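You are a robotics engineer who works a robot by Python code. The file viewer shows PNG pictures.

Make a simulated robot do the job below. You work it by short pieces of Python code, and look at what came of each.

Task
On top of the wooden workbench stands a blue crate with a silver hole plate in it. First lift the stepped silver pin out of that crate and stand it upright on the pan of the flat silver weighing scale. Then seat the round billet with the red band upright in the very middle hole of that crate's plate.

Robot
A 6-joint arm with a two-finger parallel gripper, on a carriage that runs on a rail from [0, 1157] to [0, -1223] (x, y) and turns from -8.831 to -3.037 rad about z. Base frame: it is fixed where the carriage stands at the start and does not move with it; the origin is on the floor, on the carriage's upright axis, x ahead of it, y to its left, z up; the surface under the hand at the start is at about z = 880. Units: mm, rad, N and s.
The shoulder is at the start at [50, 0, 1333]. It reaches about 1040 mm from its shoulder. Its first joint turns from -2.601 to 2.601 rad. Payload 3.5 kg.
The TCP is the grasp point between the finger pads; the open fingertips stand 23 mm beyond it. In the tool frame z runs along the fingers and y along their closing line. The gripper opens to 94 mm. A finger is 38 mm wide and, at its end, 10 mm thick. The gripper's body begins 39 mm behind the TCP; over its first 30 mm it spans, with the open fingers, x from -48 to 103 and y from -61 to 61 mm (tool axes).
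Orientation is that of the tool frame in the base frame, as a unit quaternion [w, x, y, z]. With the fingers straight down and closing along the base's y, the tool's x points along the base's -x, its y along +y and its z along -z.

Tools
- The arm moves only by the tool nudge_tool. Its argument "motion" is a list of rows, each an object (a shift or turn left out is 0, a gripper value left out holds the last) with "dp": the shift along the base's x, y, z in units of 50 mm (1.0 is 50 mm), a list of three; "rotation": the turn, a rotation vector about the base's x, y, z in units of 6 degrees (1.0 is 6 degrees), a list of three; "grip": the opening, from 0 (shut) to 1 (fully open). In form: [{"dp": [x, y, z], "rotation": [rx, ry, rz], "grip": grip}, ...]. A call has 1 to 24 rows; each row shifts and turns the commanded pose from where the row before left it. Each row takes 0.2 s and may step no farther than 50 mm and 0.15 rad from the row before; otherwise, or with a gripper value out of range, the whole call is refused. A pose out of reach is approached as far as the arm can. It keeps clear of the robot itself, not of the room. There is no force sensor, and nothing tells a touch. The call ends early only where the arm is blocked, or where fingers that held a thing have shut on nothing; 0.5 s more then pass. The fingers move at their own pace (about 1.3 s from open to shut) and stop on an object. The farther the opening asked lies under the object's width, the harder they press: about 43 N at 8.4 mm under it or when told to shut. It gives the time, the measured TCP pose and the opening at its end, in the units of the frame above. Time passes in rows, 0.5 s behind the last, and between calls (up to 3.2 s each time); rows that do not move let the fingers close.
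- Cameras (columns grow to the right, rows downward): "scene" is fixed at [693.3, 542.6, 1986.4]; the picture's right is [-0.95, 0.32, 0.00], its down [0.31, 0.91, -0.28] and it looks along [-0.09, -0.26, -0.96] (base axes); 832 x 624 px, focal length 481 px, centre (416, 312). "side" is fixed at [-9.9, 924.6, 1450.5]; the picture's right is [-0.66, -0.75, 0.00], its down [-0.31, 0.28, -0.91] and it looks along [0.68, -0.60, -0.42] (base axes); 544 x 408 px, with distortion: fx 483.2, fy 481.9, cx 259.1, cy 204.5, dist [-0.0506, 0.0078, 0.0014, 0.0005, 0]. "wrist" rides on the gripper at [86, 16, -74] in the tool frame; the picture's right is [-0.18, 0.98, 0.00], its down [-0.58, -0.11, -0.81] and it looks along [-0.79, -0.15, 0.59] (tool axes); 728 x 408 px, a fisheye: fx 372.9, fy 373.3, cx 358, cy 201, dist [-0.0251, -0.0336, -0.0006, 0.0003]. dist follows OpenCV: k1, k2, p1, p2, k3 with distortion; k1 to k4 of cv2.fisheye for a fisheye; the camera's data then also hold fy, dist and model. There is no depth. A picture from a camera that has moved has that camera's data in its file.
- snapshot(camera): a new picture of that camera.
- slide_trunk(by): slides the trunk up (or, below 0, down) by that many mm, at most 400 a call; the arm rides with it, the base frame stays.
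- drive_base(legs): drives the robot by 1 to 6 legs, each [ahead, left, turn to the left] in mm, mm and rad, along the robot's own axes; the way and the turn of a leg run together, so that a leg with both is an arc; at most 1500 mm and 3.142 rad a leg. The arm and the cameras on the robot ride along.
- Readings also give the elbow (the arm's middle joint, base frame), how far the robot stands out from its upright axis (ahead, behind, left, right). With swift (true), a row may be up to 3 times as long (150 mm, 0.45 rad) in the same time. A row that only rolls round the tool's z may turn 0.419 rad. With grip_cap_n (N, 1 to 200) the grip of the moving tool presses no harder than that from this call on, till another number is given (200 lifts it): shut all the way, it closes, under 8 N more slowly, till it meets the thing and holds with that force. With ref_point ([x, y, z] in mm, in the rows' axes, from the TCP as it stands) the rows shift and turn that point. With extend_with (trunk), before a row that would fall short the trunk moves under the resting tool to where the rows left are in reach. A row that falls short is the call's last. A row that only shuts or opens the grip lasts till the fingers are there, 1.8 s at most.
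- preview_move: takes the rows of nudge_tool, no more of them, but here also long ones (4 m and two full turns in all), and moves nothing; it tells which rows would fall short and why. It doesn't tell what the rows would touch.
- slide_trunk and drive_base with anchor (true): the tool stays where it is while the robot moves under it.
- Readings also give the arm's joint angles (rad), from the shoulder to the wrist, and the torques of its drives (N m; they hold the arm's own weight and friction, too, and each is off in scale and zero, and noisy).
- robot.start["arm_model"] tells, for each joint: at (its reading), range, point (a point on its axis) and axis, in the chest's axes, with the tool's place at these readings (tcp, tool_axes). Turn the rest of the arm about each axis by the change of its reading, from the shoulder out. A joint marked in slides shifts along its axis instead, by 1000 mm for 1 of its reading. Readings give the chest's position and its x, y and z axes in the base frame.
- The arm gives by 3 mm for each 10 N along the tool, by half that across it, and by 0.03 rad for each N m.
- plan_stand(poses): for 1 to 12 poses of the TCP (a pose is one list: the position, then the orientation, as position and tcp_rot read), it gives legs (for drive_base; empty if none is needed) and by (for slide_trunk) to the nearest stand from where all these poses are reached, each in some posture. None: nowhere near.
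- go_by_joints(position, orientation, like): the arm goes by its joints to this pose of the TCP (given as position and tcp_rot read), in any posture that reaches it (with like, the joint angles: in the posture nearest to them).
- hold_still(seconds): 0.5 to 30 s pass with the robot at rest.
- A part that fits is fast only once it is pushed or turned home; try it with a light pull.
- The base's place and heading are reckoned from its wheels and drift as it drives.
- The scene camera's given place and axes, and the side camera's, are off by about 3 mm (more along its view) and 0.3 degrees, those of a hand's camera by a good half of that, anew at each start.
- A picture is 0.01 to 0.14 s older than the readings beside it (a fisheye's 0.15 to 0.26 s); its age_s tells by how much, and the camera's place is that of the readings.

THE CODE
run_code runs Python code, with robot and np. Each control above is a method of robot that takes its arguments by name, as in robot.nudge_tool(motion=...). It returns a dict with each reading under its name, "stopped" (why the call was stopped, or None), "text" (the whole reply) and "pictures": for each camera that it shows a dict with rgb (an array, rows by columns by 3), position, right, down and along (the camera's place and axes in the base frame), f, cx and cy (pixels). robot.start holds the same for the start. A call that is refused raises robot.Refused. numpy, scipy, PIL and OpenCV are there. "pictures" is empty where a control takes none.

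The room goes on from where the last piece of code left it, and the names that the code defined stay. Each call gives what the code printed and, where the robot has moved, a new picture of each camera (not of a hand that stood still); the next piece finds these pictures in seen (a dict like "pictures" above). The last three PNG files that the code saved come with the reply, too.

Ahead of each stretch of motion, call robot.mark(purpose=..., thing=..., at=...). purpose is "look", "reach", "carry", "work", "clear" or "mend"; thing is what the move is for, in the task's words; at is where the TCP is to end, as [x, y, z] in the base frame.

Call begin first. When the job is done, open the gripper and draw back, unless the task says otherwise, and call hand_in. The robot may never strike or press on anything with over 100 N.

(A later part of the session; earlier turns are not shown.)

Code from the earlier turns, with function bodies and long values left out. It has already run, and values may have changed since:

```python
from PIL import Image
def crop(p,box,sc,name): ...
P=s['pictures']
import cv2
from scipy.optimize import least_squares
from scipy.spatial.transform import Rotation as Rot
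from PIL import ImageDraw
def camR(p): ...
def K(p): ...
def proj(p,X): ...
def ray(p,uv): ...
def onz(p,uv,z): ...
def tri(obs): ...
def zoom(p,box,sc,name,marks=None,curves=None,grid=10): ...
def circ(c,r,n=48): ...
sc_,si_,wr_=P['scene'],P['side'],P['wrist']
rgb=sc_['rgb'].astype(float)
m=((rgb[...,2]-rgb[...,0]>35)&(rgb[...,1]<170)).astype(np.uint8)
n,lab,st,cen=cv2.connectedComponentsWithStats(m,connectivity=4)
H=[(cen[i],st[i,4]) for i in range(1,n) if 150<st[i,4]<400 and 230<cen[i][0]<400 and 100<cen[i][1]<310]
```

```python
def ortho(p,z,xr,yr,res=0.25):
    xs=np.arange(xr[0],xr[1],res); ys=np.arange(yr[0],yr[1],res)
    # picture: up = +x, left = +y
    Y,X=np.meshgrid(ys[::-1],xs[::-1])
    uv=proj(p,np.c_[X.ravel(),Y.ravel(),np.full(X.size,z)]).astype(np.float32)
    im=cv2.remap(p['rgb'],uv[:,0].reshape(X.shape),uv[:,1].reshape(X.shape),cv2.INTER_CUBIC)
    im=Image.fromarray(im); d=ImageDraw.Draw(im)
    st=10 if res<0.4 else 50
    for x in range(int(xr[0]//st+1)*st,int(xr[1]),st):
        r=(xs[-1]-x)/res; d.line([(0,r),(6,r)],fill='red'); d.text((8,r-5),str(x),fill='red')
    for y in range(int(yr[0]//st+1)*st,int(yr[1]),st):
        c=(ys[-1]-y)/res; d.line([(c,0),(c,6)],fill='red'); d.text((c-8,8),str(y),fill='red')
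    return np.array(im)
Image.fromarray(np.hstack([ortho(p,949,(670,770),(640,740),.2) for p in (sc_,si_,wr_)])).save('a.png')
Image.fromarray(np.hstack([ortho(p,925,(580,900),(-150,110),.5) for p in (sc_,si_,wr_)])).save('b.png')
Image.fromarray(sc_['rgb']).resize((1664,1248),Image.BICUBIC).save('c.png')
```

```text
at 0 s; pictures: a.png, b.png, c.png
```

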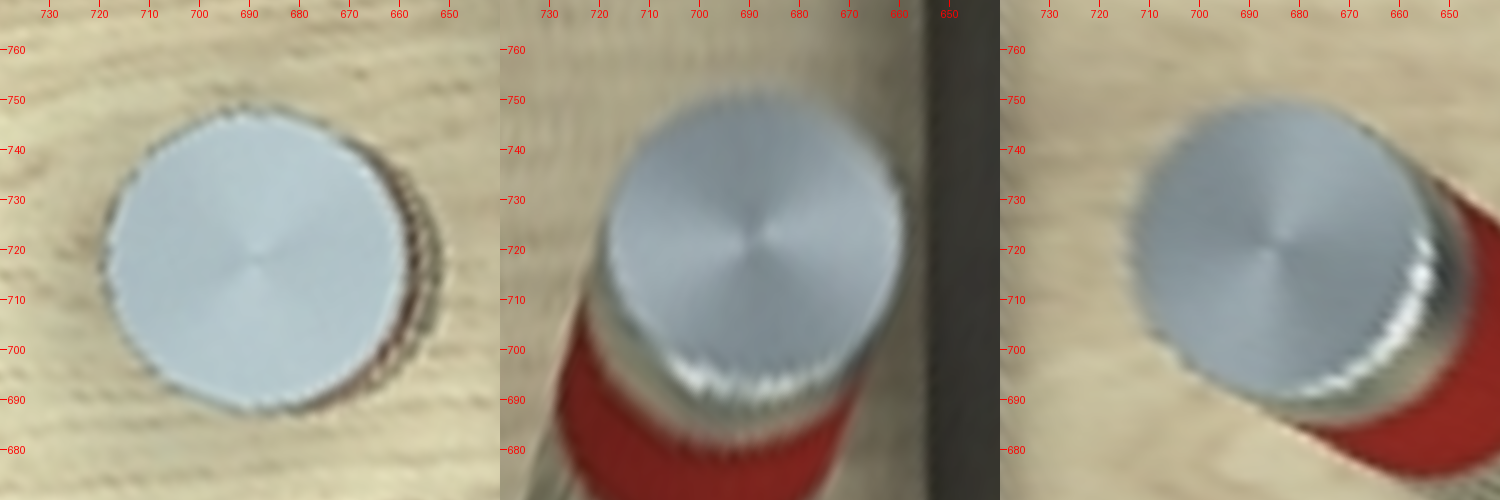

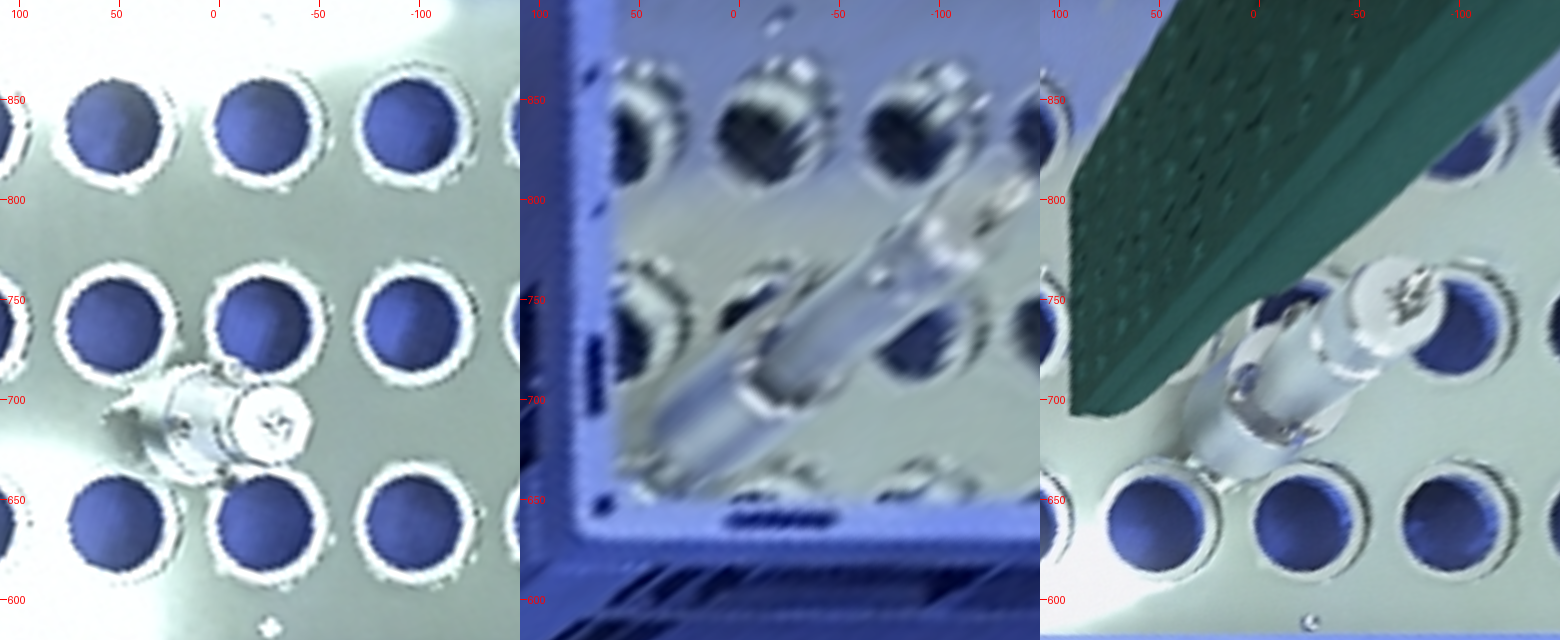

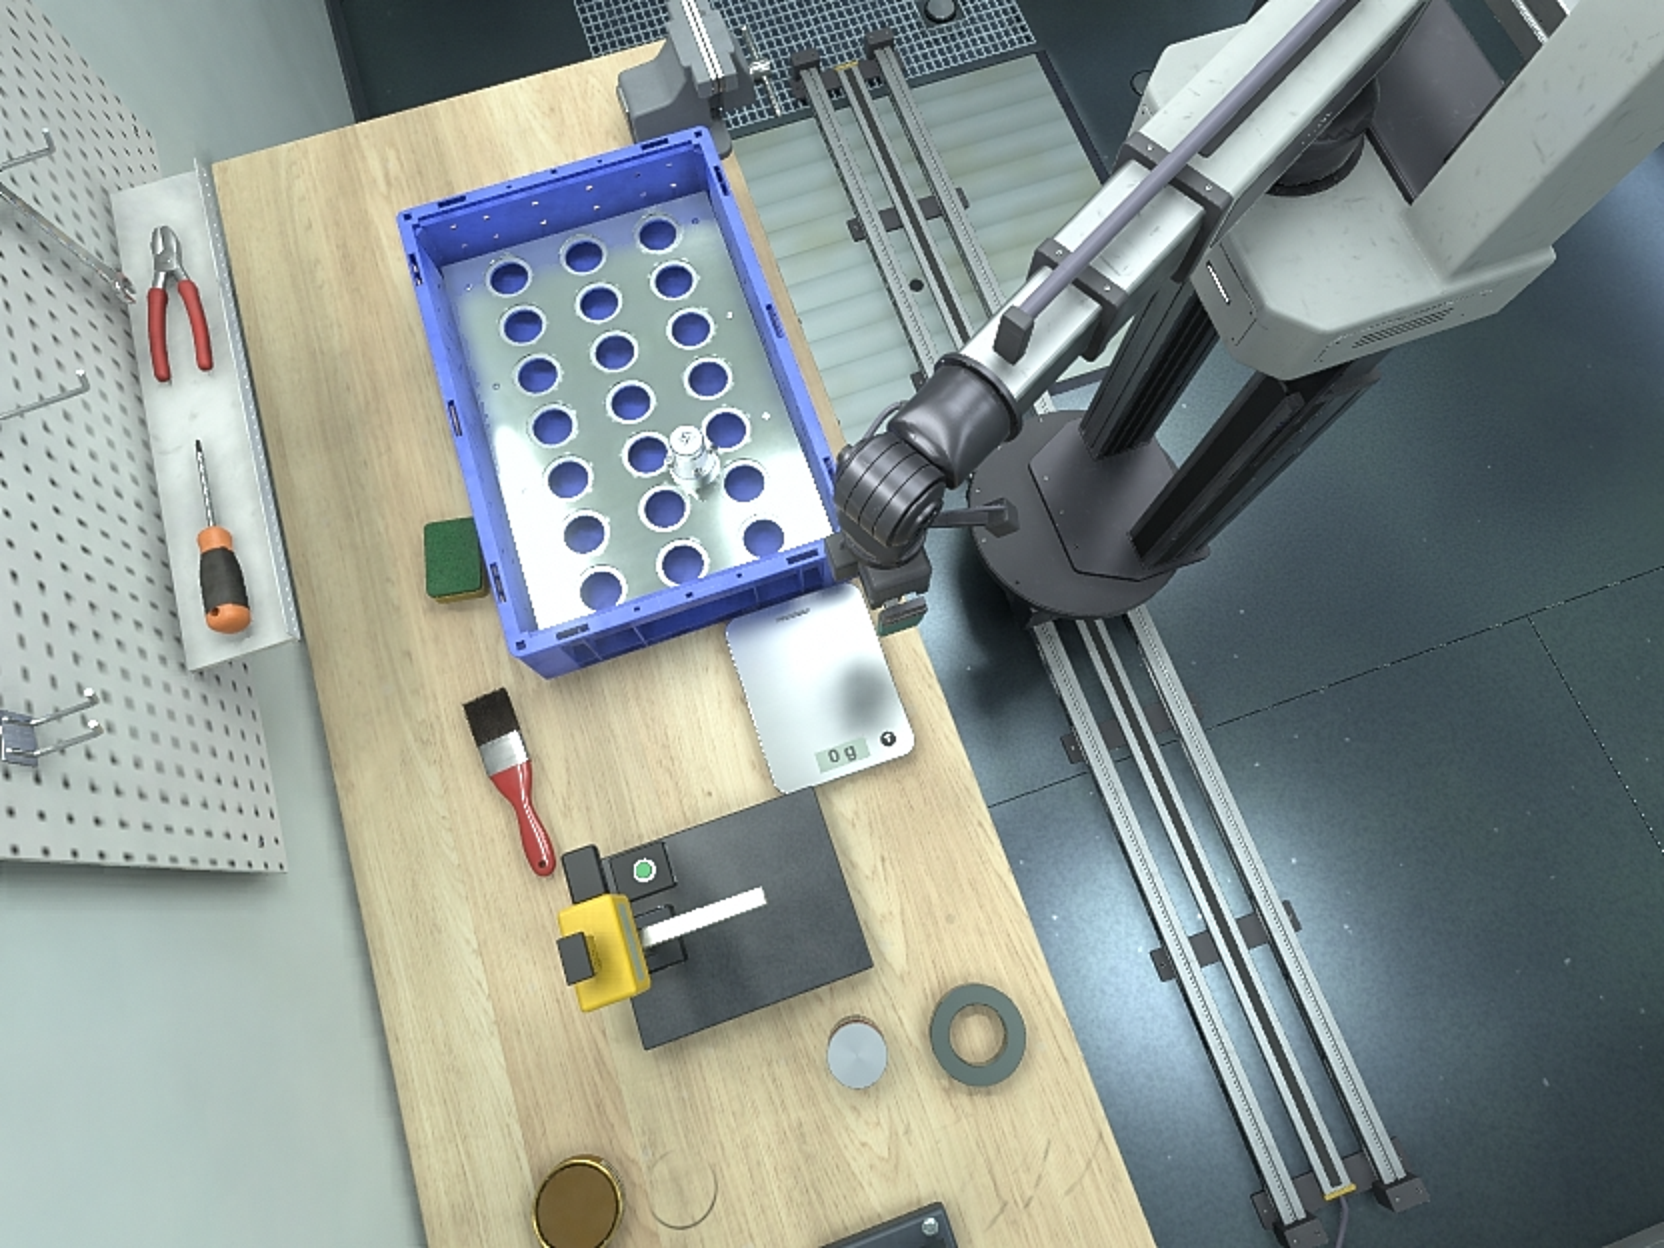

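```python
print('scriber tip',tri([(sc_,(381,448)),(si_,(152,168))]))
print('gauge top',tri([(sc_,(286,479)),(si_,(112,100))]))
print('granite corner',tri([(sc_,(436,483)),(si_,(134.3,298.5))]),tri([(sc_,(406,393)),(si_,(220,261.7))]))
for a,b in [((406.7,376),(238.8,270.2)),((431.3,368),(257.8,281.9)),((434.6,377.5),(249,287)),((409.6,386.1),(230.2,274.3))]:
    print('display',tri([(sc_,a),(si_,b)]))
for uv in [(360.5,310.5),(427,288.5),(459,374),(388.5,398)]: print(onz(sc_,uv,899))
print('rivet',tri([(sc_,(382.4,207.4)),(wr_,(403/4-.5,279/4-.5))]))
print('rivet',tri([(sc_,(190+700/4-.5,50+430/4-.5)),(wr_,(170/4-.5,419/4-.5))]))
print('rivet',tri([(sc_,(190+232/4-.5,50+573/4-.5)),(si_,(210+608/5-.5,110+296/5-.5))]))
pc=(689.1,11.2)
def pincurves(p,pc,z0,z1,z2,r0,r1):
    return [proj(p,circ((*pc,z),r)) for z,r in [(z0,r0),(z1,r0),(z1,r1),(z2,r1)]]
a=(pc,926,954,991.5,29,19.5)
zoom(sc_,(320,200,375,255),12,'a.png',curves=pincurves(sc_,*a))
zoom(si_,(320,170,370,222),14,'b.png',curves=pincurves(si_,*a))
zoom(wr_,(110,90,200,190),8,'c.png',curves=pincurves(wr_,*a))
```

```text
scriber tip (array([ 747.83,  518.75, 1137.48]), [array([ 0.1, -0.3]), array([-0.3,  0. ])])
gauge top (array([ 885.94,  518.04, 1241.64]), [array([ 0.1, -0.5]), array([-0.4, -0. ])])
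granite corner (array([675.29, 617.64, 931.05]), [array([-0.1,  0.5]), array([ 0.5, -0.1])]) (array([675.59, 422.37, 929.43]), [array([-0.2,  0.7]), array([ 0.7, -0.1])])
display (array([661.83, 383.8 , 899.36]), [array([-0.2,  0.9]), array([ 1. , -0.2])])
display (array([602.67, 383.92, 899.77]), [array([-0.2,  0.5]), array([ 0.6, -0.1])])
display (array([602.78, 406.76, 897.84]), [array([-0.2,  0.7]), array([ 0.8, -0.2])])
display (array([662.57, 406.95, 898.65]), [array([-0.2,  0.7]), array([ 0.8, -0.1])])
[714.37 200.27 899.  ]
[548.24 199.26 899.  ]
[546.97 415.96 899.  ]
[714.85 415.52 899.  ]
rivet (array([586.66, -24.08, 927.34]), [array([-0.1,  0.2]), array([-0.4, -0. ])])
rivet (array([ 586.84, -174.15,  925.36]), [array([-0.3,  0.4]), array([-0.7, -0.1])])
rivet (array([ 890.15, -171.36,  924.24]), [array([-0.2,  0.4]), array([ 0.4, -0.1])])
at 0 s; pictures: a.png, b.png, c.png
```

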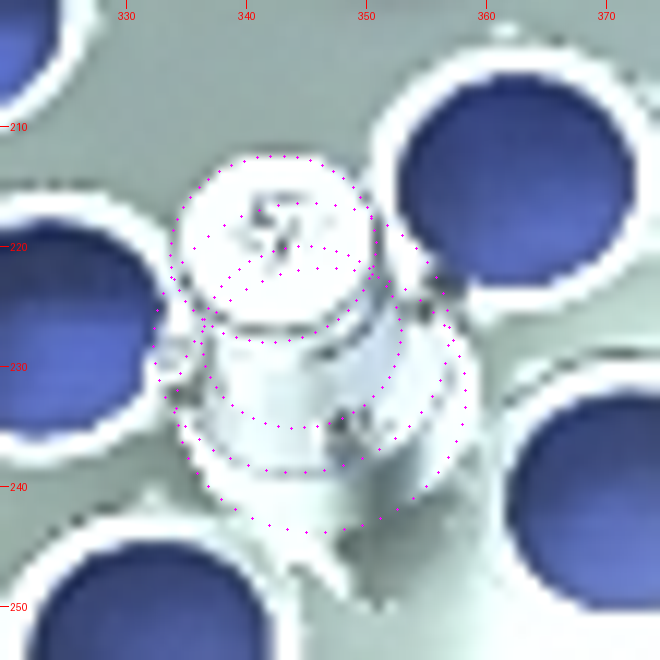

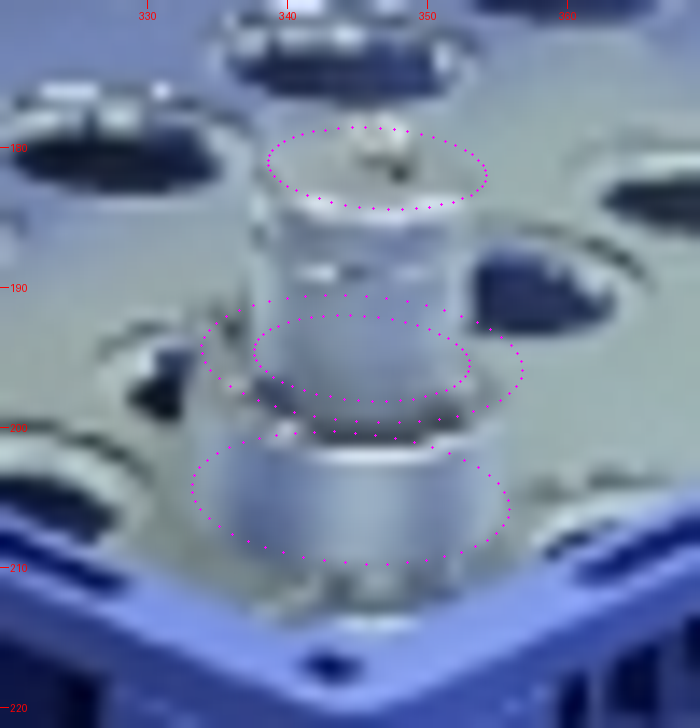

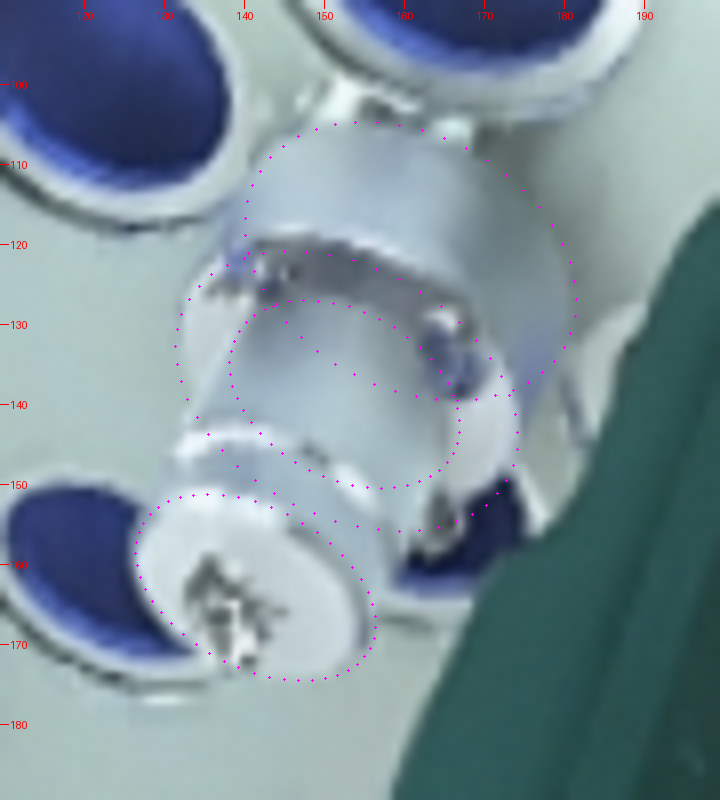

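```python
from scipy.interpolate import BSpline
def path(pts,vmax=42,acc=14,blend=40,vend=None):
    """polyline with rounded corners -> row end points with eased speed (mm per row)"""
    pts=[np.array(p,float) for p in pts]; dense=[pts[0]]
    for i in range(1,len(pts)-1):
        a,b,c=pts[i-1],pts[i],pts[i+1]
        bl=blend[i-1] if hasattr(blend,'__len__') else blend
        r1=min(bl,np.linalg.norm(b-a)*(1 if i==1 else .5)); r2=min(bl,np.linalg.norm(c-b)*(1 if i==len(pts)-2 else .5))
        p0=b+(a-b)/np.linalg.norm(a-b)*r1; p2=b+(c-b)/np.linalg.norm(c-b)*r2
        for t in np.linspace(0,1,20): dense.append((1-t)**2*p0+2*t*(1-t)*b+t*t*p2)
    dense.append(pts[-1]); dense=np.array(dense)
    s=np.r_[0,np.cumsum(np.linalg.norm(np.diff(dense,axis=0),axis=1))]; L=s[-1]
    n=1
    while True:
        v=np.array([min(vmax,acc*(i+1),(vend or acc)+acc*(n-1-i)) for i in range(n)],float)
        if v.sum()>=L: break
        n+=1
    ss=np.cumsum(v)*L/v.sum()
    return np.c_[[np.interp(ss,s,dense[:,k]) for k in range(3)]].T
def rows(start,pp,grip=None,rot=None):
    d=np.diff(np.vstack([start,pp]),axis=0); out=[]
    for i,x in enumerate(d):
        r={'dp':[float(v)/50 for v in x]}
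        if rot is not None:
            w=np.linalg.norm(x)/np.linalg.norm(d,axis=1).sum(); r['rotation']=[float(v)*w/6 for v in rot]
        if grip is not None and i==0: r['grip']=float(grip)
        out.append(r)
    return out
cmd=np.array([561.0,278.4,1161.6])
tgt=np.array([689,11,1050.])
m=rows(cmd,path([cmd,(675,40,1100),tgt],blend=80))
print(len(m)); print(robot.preview_move(motion=m)['text'])
q=[0,0,1,0]
print(robot.plan_stand(poses=[[719,689,925]+q,[737,-95,965]+q,[737,-95,1100]+q])['text'])
```

```text
10
would fall short: row 1, 2, 3, 4, 5, 6, 7, 8, 9, 10 (row 1: the arm can't take that pose from this posture; short by 7.0 mm and 0.0 rad; no clear posture reaches the last pose from here; with extend_with the robot looks for a place from which the rows are in reach)
legs: None
by: None
at 0 s; pictures: scene, wrist, side
```

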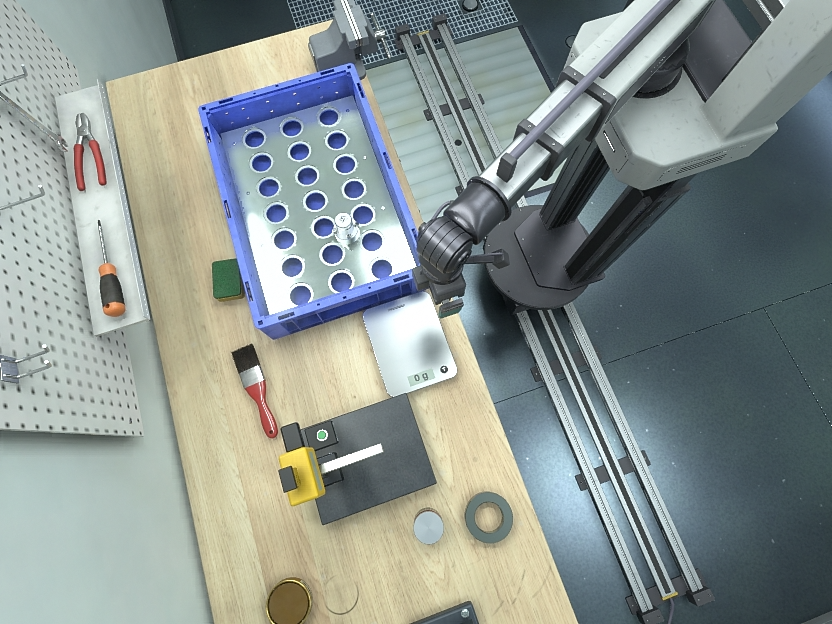

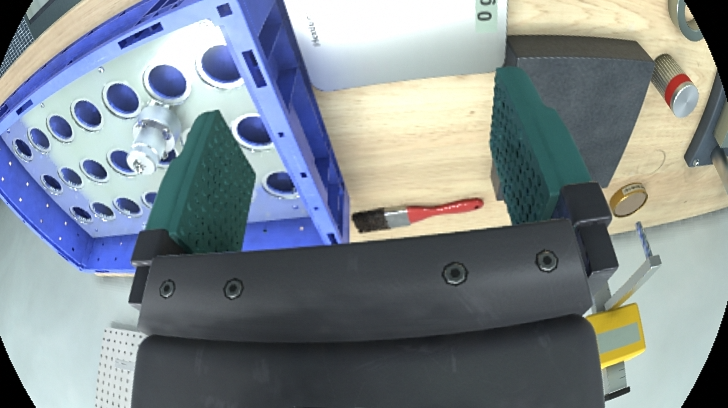

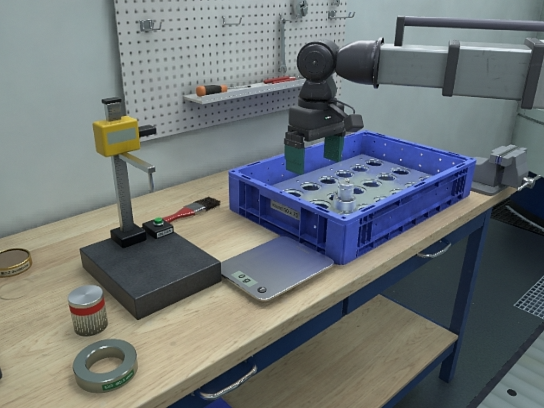

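```python
for name,m in [('level',[{'dp':[128/50,-267/50,0]}]),('down2',[{'dp':[0,0,-.04]}]),('down5',[{'dp':[0,0,-.1]}]),('down20',[{'dp':[0,0,-.4]}]),('down50',[{'dp':[0,0,-1]}]),('up20',[{'dp':[0,0,.4]}]),('far',[{'dp':[158/50,411/50,0]}])]:
    print(name, robot.preview_move(motion=m)['text'])
print(robot.plan_stand(poses=[[719,689,925]+q])['text'])
print(robot.plan_stand(poses=[[689,11,980]+q])['text'])
print([x for x in dir(robot) if not x.startswith('_')])
try: print(robot.preview_move(motion=[{'dp':[0,0,-1]}],extend_with='trunk')['text'])
except Exception as e: print(e)
print({k:v for k,v in seen['wrist'].items() if k!='rgb'})
```

```text
level every row is in reach
down2 every row is in reach
down5 would fall short: row 1 (row 1: the arm can't take that pose from this posture; short by 5.0 mm and 0.0 rad; no clear posture reaches the last pose from here; with extend_with the robot looks for a place from which the rows are in reach)
down20 would fall short: row 1 (row 1: the arm can't take that pose from this posture; short by 20.0 mm and 0.0 rad; no clear posture reaches the last pose from here; with extend_with the robot looks for a place from which the rows are in reach)
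down50 would fall short: row 1 (row 1: the arm can't take that pose from this posture; short by 50.0 mm and 0.0 rad; the last pose is in reach with the trunk moved by -50.0 mm; with extend_with the robot looks for a place from which the rows are in reach)
up20 would fall short: row 1 (row 1: the arm can't take that pose from this posture; short by 20.0 mm and 0.0 rad; no clear posture reaches the last pose from here; with extend_with the robot looks for a place from which the rows are in reach)
far would fall short: row 1 (row 1: joint 2, 3 at its end (1 is at the shoulder); short by 97.0 mm and 0.0 rad; no clear posture reaches the last pose from here; with extend_with the robot looks for a place from which the rows are in reach)
legs: None
by: None
legs: None
by: None
['Refused', 'start']
would fall short: row 1 (row 1: the arm can't take that pose from this posture; short by 50.0 mm and 0.0 rad; the last pose is in reach with the trunk moved by -50.0 mm; with extend_with the robot looks for a place from which the rows are in reach)
{'position': array([ 474.5,  294.3, 1234.9]), 'right': array([ 0.18,  0.98, -0.  ]), 'down': array([ 0.58, -0.11,  0.81]), 'along': array([ 0.79, -0.15, -0.59]), 'f': 372.9, 'cx': 358.0, 'cy': 201.0, 'fy': 373.3, 'dist': array([-0.03, -0.03, -0.  ,  0.  ]), 'model': 'fisheye', 'age_s': 0.248}
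at 0 s; pictures: scene, wrist, side
```

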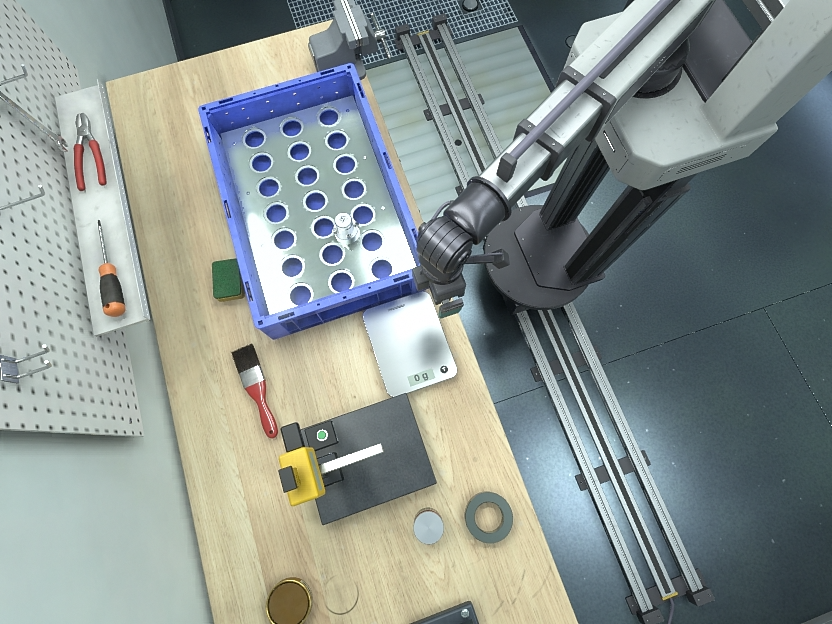

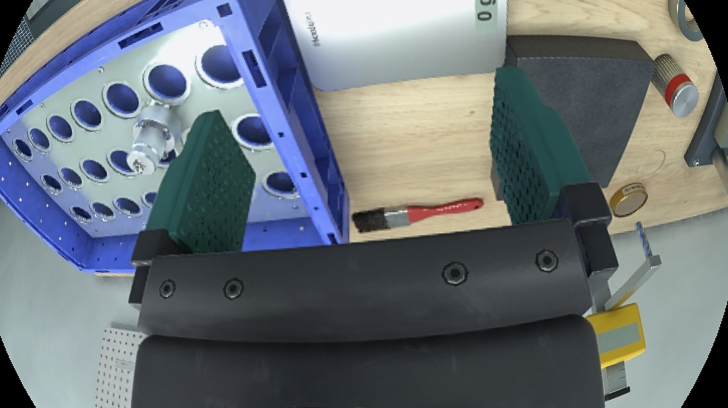

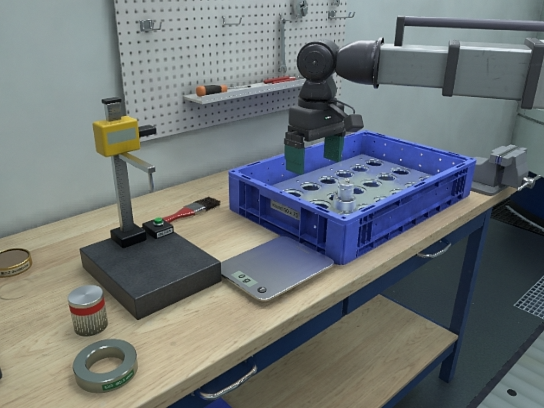

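```python
LOG=[]
def show(r):
    print({k:r.get(k) for k in ['time_s','position','tcp_rot','width','joint angles','joint torques','chest position','robot x, y, heading','stopped']})
def keep(name,r):
    pics=dict(r.get('pictures') or {})
    for c in ('wrist','scene','side'):
        if c not in pics: pics[c]=robot.snapshot(camera=c)['pictures'][c]
    LOG.append((name,r,pics)); show(r); print('  cam',pics['wrist']['position']); return pics
LOG.append(('start',robot.start,P))
robot.mark(purpose='reach',thing='stepped silver pin',at=[689,11,979])
cmd=np.array([561.0,278.4,1162.])
t=np.array([689,11,1162.])
r=robot.nudge_tool(motion=rows(cmd,path([cmd,t]))); cmd=t
A1=keep('over pin',r)
r=robot.slide_trunk(by=-120); cmd[2]-=120
A2=keep('above pin',r)
zoom(A1['wrist'],(0,0,728,408),2,'a.png',grid=50,curves=pincurves(A1['wrist'],pc,925,951,991,29,19.5))
zoom(A2['wrist'],(0,0,728,408),2,'b.png',grid=50,curves=pincurves(A2['wrist'],pc,925,951,991,29,19.5))
```

```text
{'time_s': 2.6, 'position': [688.1, 11.9, 1161.2], 'tcp_rot': [-0.001, 0.0, 1.0, 0.0], 'width': 93.9, 'joint angles': [-0.017, 0.0, 0.122, 0.115, 0.0, -1.571, 0.017], 'joint torques': [-0.38, 0.03, -0.2, -0.19, -0.08, 0.06, 0.04], 'chest position': [-0.7, 0.6, 1334.0], 'robot x, y, heading': [-3.1, 1.8, 0.002], 'stopped': None}
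  cam [ 601.5   29.6 1235.3]
{'time_s': 4.3, 'position': [688.0, 11.9, 1041.4], 'tcp_rot': [-0.001, 0.0, 1.0, 0.0], 'width': 93.9, 'joint angles': [-0.017, 0.0, 0.122, 0.115, 0.0, -1.571, 0.017], 'joint torques': [0.04, 0.06, 0.14, 0.14, -0.02, -0.07, -0.01], 'chest position': [1.4, 0.3, 1212.3], 'robot x, y, heading': [-3.1, 1.8, 0.002], 'stopped': None}
  cam [ 601.    28.8 1114.6]
at 4 s; pictures: scene, wrist, side, a.png, b.png
```

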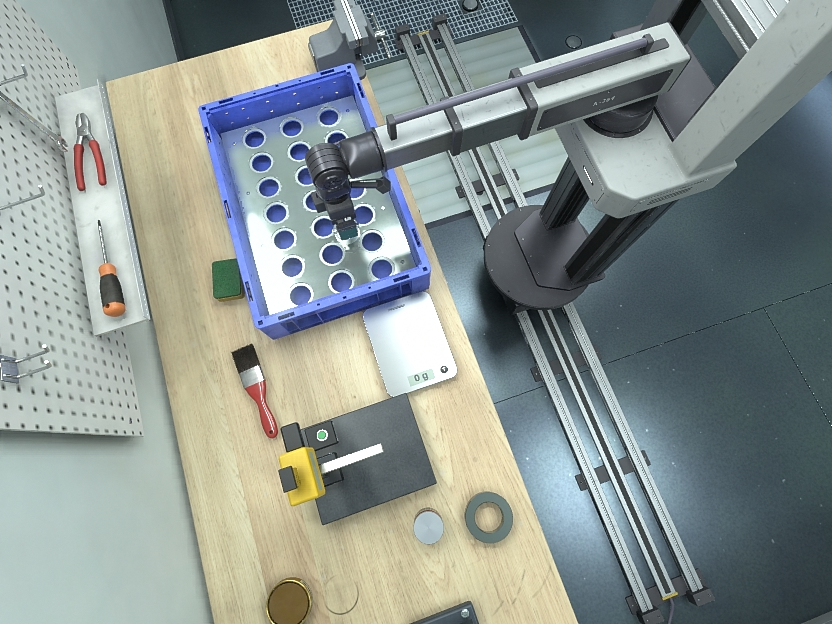

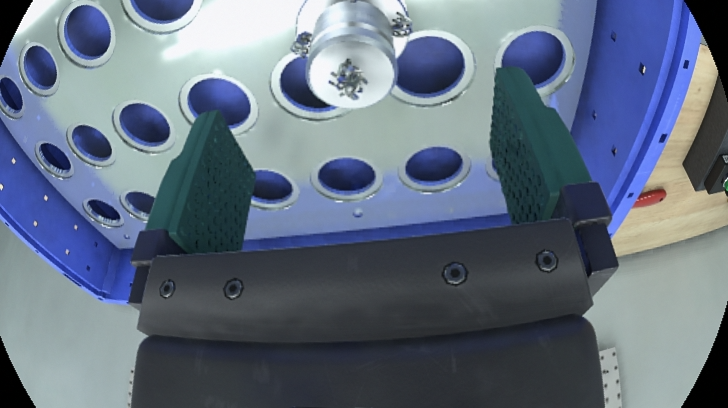

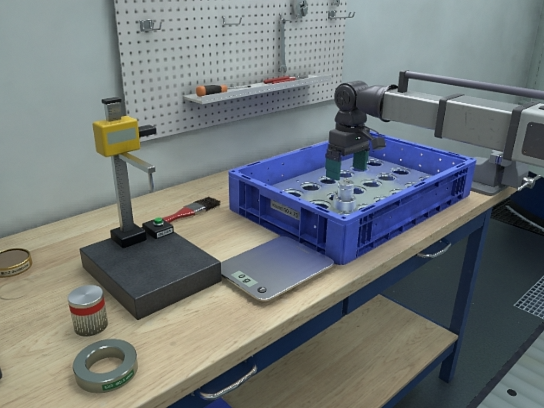

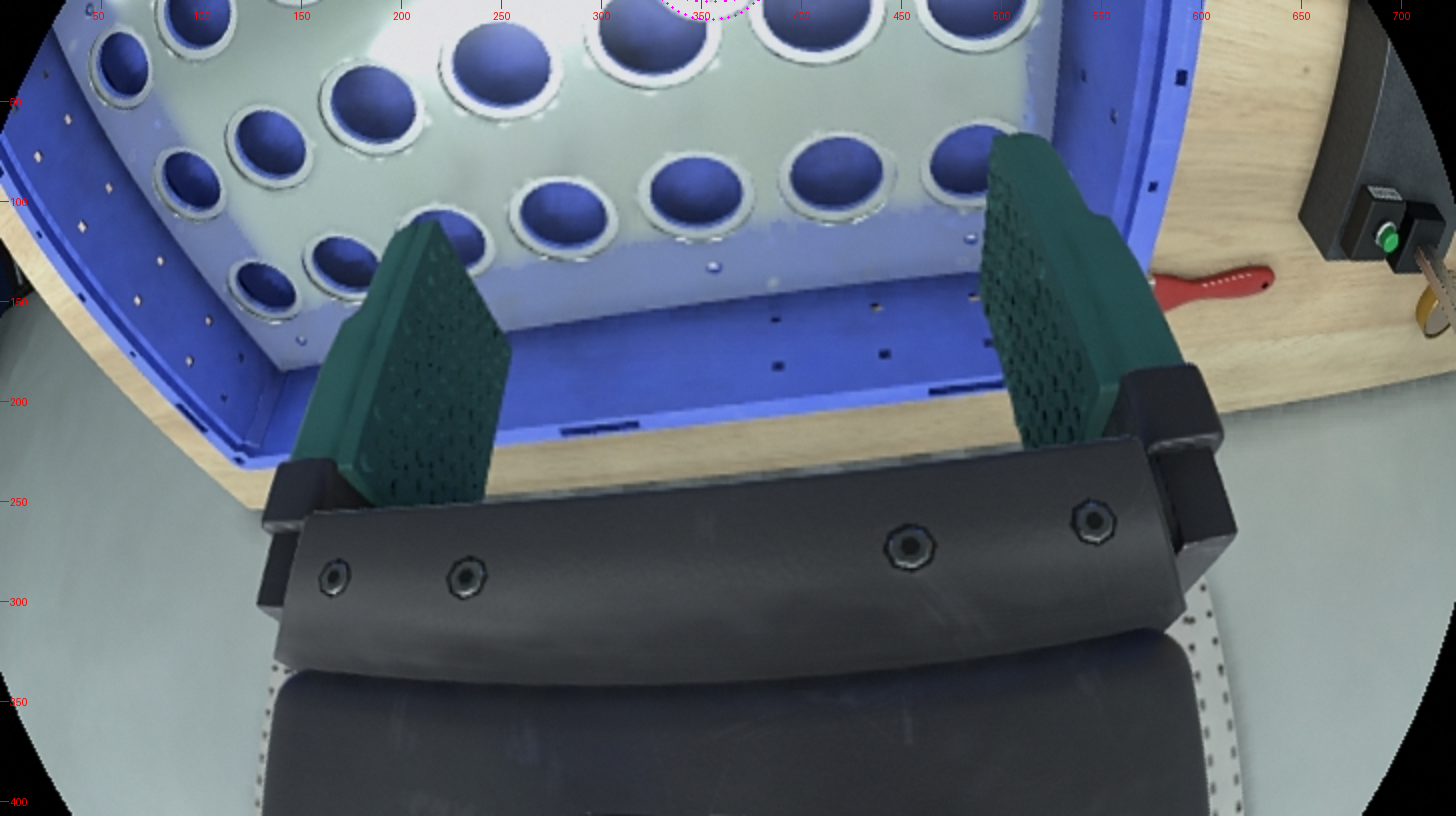

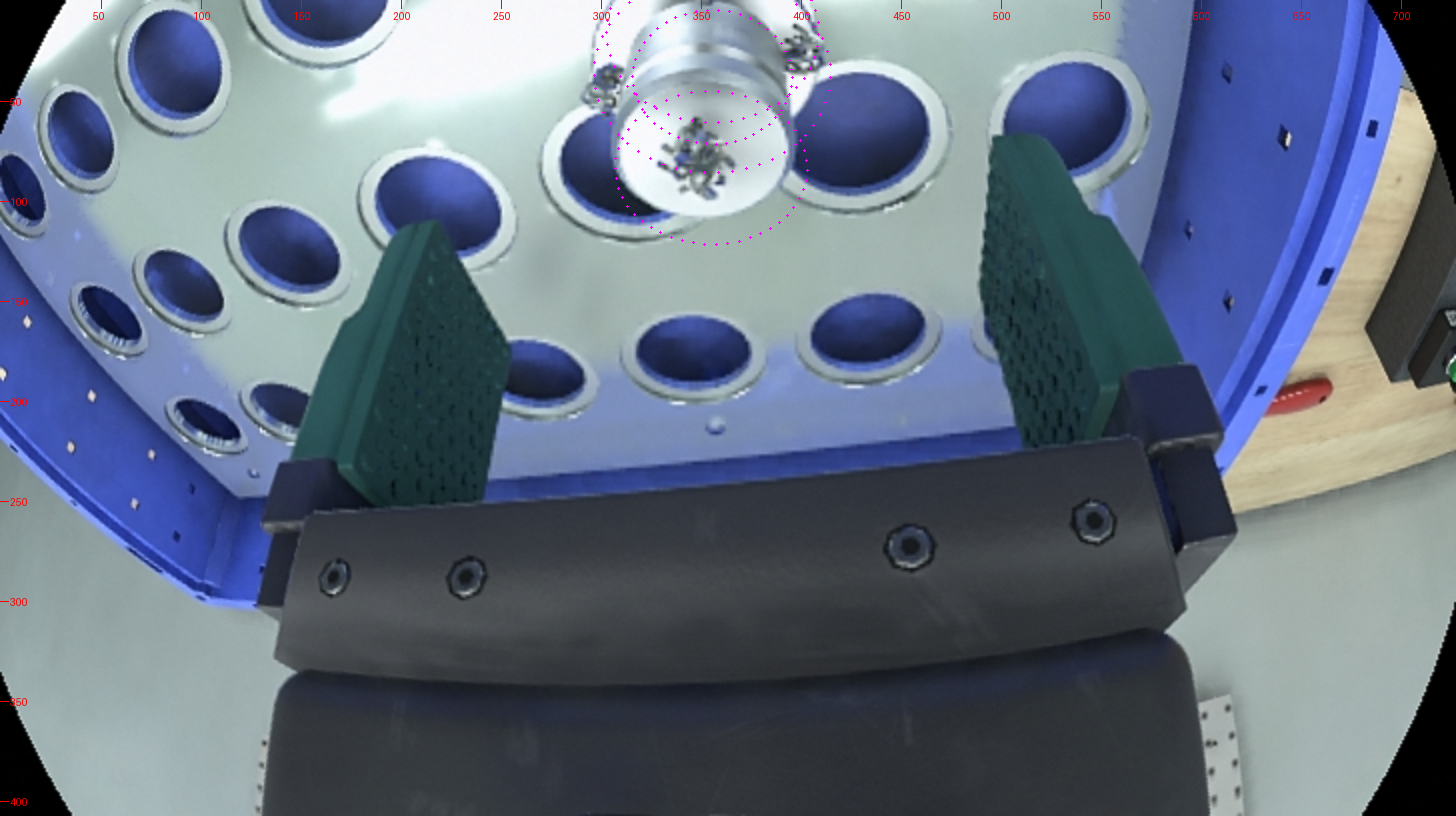

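```python
zoom(A2['wrist'],(270,0,490,130),6,'a.png')
zoom(A2['wrist'],(100,60,270,165),8,'b.png')
zoom(A1['wrist'],(205,0,395,75),8,'c.png')
```

```text
at 4 s; pictures: a.png, b.png, c.png
```

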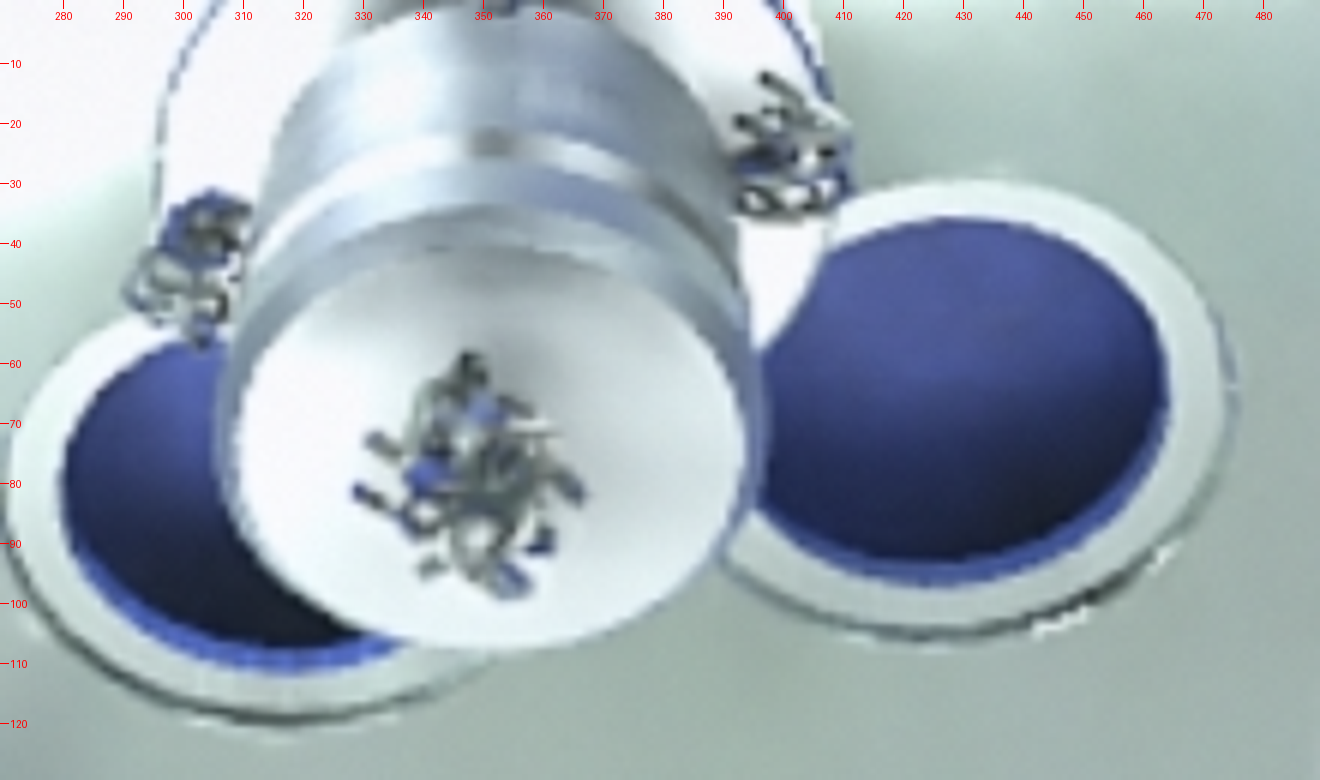

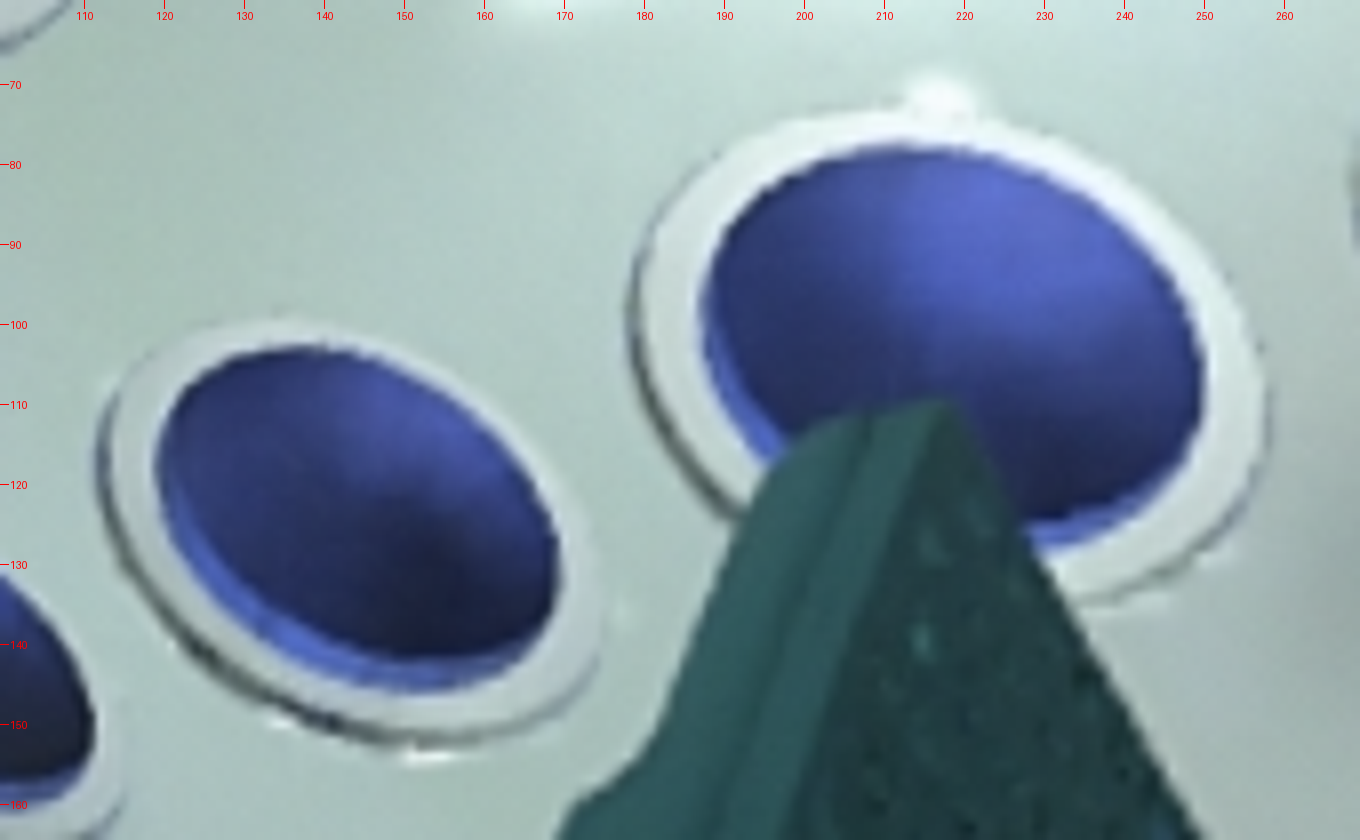

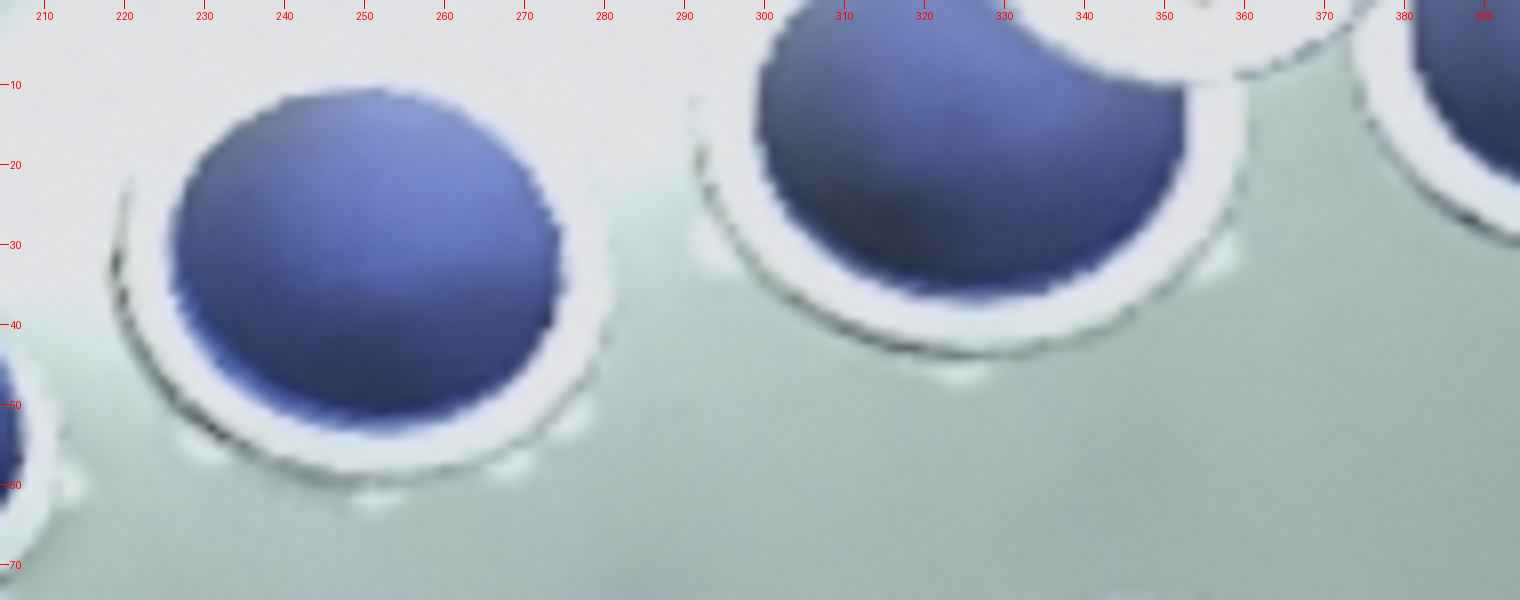

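```python
from scipy.ndimage import map_coordinates, gaussian_filter
def samp(img,uv): return map_coordinates(img,[uv[...,1],uv[...,0]],order=1,mode='constant',cval=np.nan)
def holec(g,i,j):
    x0,y0,a,px,py,z,r=g[:7]
    return np.array([x0+np.cos(a)*px*i-np.sin(a)*py*j,y0+np.sin(a)*px*i+np.cos(a)*py*j,z])
def adj(p,d):
    # d: rotation (cam axes, rad) and shift (base axes)
    q=dict(p); R=Rot.from_rotvec(d[:3]).as_matrix()@camR(p)
    q['right'],q['down'],q['along']=R; q['position']=np.array(p['position'])+d[3:6]; return q
def hole_edges(p,g,win=6,n=48):
    rgb=p['rgb'].astype(float); out=[]
    rs=np.arange(-win,win+.01,.1)
    for i in (-1,0,1):
        for j in range(-3,4):
            c=holec(g,i,j)
            for a in np.linspace(0,2*np.pi,n,endpoint=False):
                X=c+np.outer(g[6]+rs,[np.cos(a),np.sin(a),0]); uv=proj(p,X)
                if uv.min()<1 or uv[:,0].max()>rgb.shape[1]-2 or uv[:,1].max()>rgb.shape[0]-2: continue
                ppm=np.linalg.norm(uv[-1]-uv[0])/(2*win)
                G=samp(rgb[...,1],uv); d=np.gradient(gaussian_filter(G,max(2,4/ppm))); k=np.argmax(d)
                if k<3 or k>len(rs)-4: continue
                e=uv[k]; t=(uv[-1]-uv[0]); t/=np.linalg.norm(t)
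                ci=np.array([samp(rgb[...,ch],(e-2.0*t)[None])[0] for ch in range(3)]); co=np.array([samp(rgb[...,ch],(e+1.6*t)[None])[0] for ch in range(3)])
                if not (ci[2]-ci[1]>15 and co[0]>140 and co[1]-ci[1]>50 and co[2]-co[1]<25): continue
                ss=np.linspace(-2,1.6,37); Gs=samp(rgb[...,1],e+ss[:,None]*t); h=(ci[1]+co[1])/2
                kk=np.where((Gs[:-1]<h)&(Gs[1:]>=h))[0]
                if len(kk)!=1: continue
                kk=kk[0]; s0=ss[kk]+(h-Gs[kk])/(Gs[kk+1]-Gs[kk])*.1
                out.append((i,j,*(e+s0*t)))
    return np.array(out)
def rays(p,UV):
    UV=np.array(UV,float)
    if p.get('model')=='fisheye':
        x=(UV[:,0]-p['cx'])/p['f']; y=(UV[:,1]-p['cy'])/p['fy']; td=np.hypot(x,y); th=td.copy();k=p['dist']
        for i in range(12):
            f=th*(1+k[0]*th**2+k[1]*th**4+k[2]*th**6+k[3]*th**8)-td
            th-=f/(1+3*k[0]*th**2+5*k[1]*th**4+7*k[2]*th**6+9*k[3]*th**8)
        c=np.c_[x/td*np.sin(th),y/td*np.sin(th),np.cos(th)]
    else:
        d=np.array(p['dist'],float) if p.get('model')=='radial' else np.zeros(5)
        xy=cv2.undistortPoints(UV.reshape(-1,1,2).copy(),K(p),d).reshape(-1,2); c=np.c_[xy,np.ones(len(xy))]
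        c/=np.linalg.norm(c,axis=1)[:,None]
    return c@camR(p)
def onzs(p,UV,z):
    d=rays(p,UV); o=np.array(p['position'],float); return o+d*((z-o[2])/d[:,2])[:,None]
def circ_res(p,UV,C,r):
    # residual in px of edge points to horizontal circles with centres C
    C=np.broadcast_to(C,(len(UV),3)); X=onzs(p,UV,C[:,2]); v=X-C; dist=np.linalg.norm(v,axis=1); v/=dist[:,None]
    Q=C+v*r; t=np.c_[-v[:,1],v[:,0],0*v[:,0]]
    u0=proj(p,Q); tt=proj(p,Q+.1*t)-u0; tt/=np.linalg.norm(tt,axis=1)[:,None]
    e=UV-u0; return np.abs(e[:,0]*tt[:,1]-e[:,1]*tt[:,0])*np.sign(dist-r)
def hole_res(p,g,E):
    x0,y0,a,px,py,z,r=g[:7]; i,j=E[:,0],E[:,1]
    C=np.c_[x0+np.cos(a)*px*i-np.sin(a)*py*j,y0+np.sin(a)*px*i+np.cos(a)*py*j,np.full(len(E),z)]
    return circ_res(p,E[:,2:],C,r)
g=np.array([737.5,-96,0.007,100,75,923,24.3])
W=[wr_,A1['wrist'],A2['wrist']]
for it,win in enumerate((7,4,3)):
    Es=[hole_edges(p,g,win) for p in W]
    o=least_squares(lambda x:np.concatenate([hole_res(p,x,E) for p,E in zip(W,Es)]),g,loss='soft_l1',f_scale=.5,x_scale=[1,1,.01,1,1,1,1]); g=o.x
    print([len(E) for E in Es],np.round(g,4).tolist(),np.median(np.abs(o.fun)))
# with camera rotation and per-picture shifts
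def f(x):
    res=[hole_res(adj(p,np.r_[x[7:10],x[10+3*k:13+3*k]]),x,E) for k,(p,E) in enumerate(zip(W,Es))]
    return np.concatenate(res+[x[10:]/0.5,x[7:10]/0.003])
o=least_squares(f,np.r_[g,np.zeros(12)],loss='soft_l1',f_scale=.5,x_scale=[1,1,.01,1,1,1,1]+[.003]*3+[1]*9)
print(np.round(o.x,4).tolist(),np.median(np.abs(o.fun)))
X1=o.x
Esc=hole_edges(sc_,g,7)
o=least_squares(lambda x:hole_res(sc_,np.r_[x[:5],X1[5],x[5]],Esc),np.r_[g[:5],24],loss='soft_l1',f_scale=.5); print('scene',np.round(o.x,4).tolist(),np.median(np.abs(o.fun)))
```

```text
[496, 510, 218] [739.128, -100.1655, 0.0025, 99.1952, 74.6014, 920.5885, 24.3216] 0.2578547377578786
[508, 527, 140] [739.2265, -100.2586, 0.0025, 99.163, 74.5819, 920.7434, 24.3304] 0.1698174844168336
[504, 533, 111] [739.2353, -100.236, 0.0024, 99.1538, 74.5768, 920.8176, 24.3188] 0.1542274486631247
[739.388, -99.6537, 0.0014, 99.0187, 74.4749, 920.7762, 24.2941, 0.001, -0.0008, -0.0011, -0.0355, 0.0947, -0.026, -0.1698, -0.067, -0.5046, 0.2467, -0.024, 8.4886] 0.12905398613512614
scene [737.6478, -98.9148, 0.0047, 99.528, 74.6434, 24.0931] 0.09847747002269056
at 4 s; pictures: none, as the robot has not moved
```

```python
for k in range(3):
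    r=robot.snapshot(camera='wrist'); p=r['pictures']['wrist']
    print(r['text'][:200].replace('\n',' | '),p['position'],p['age_s'],np.abs(p['rgb'].astype(float)-A2['wrist']['rgb']).mean())
zoom(p,(0,0,728,408),2,'b.png',grid=50,curves=pincurves(p,pc,925,951,991,29,19.5))
```

```text
taken [ 601.    28.8 1114.6] 0.232 3.1429525335775335
taken [ 601.    28.8 1114.6] 0.232 2.782904187315952
taken [ 601.    28.8 1114.6] 0.232 4.113823574301516
at 4 s; pictures: b.png
```

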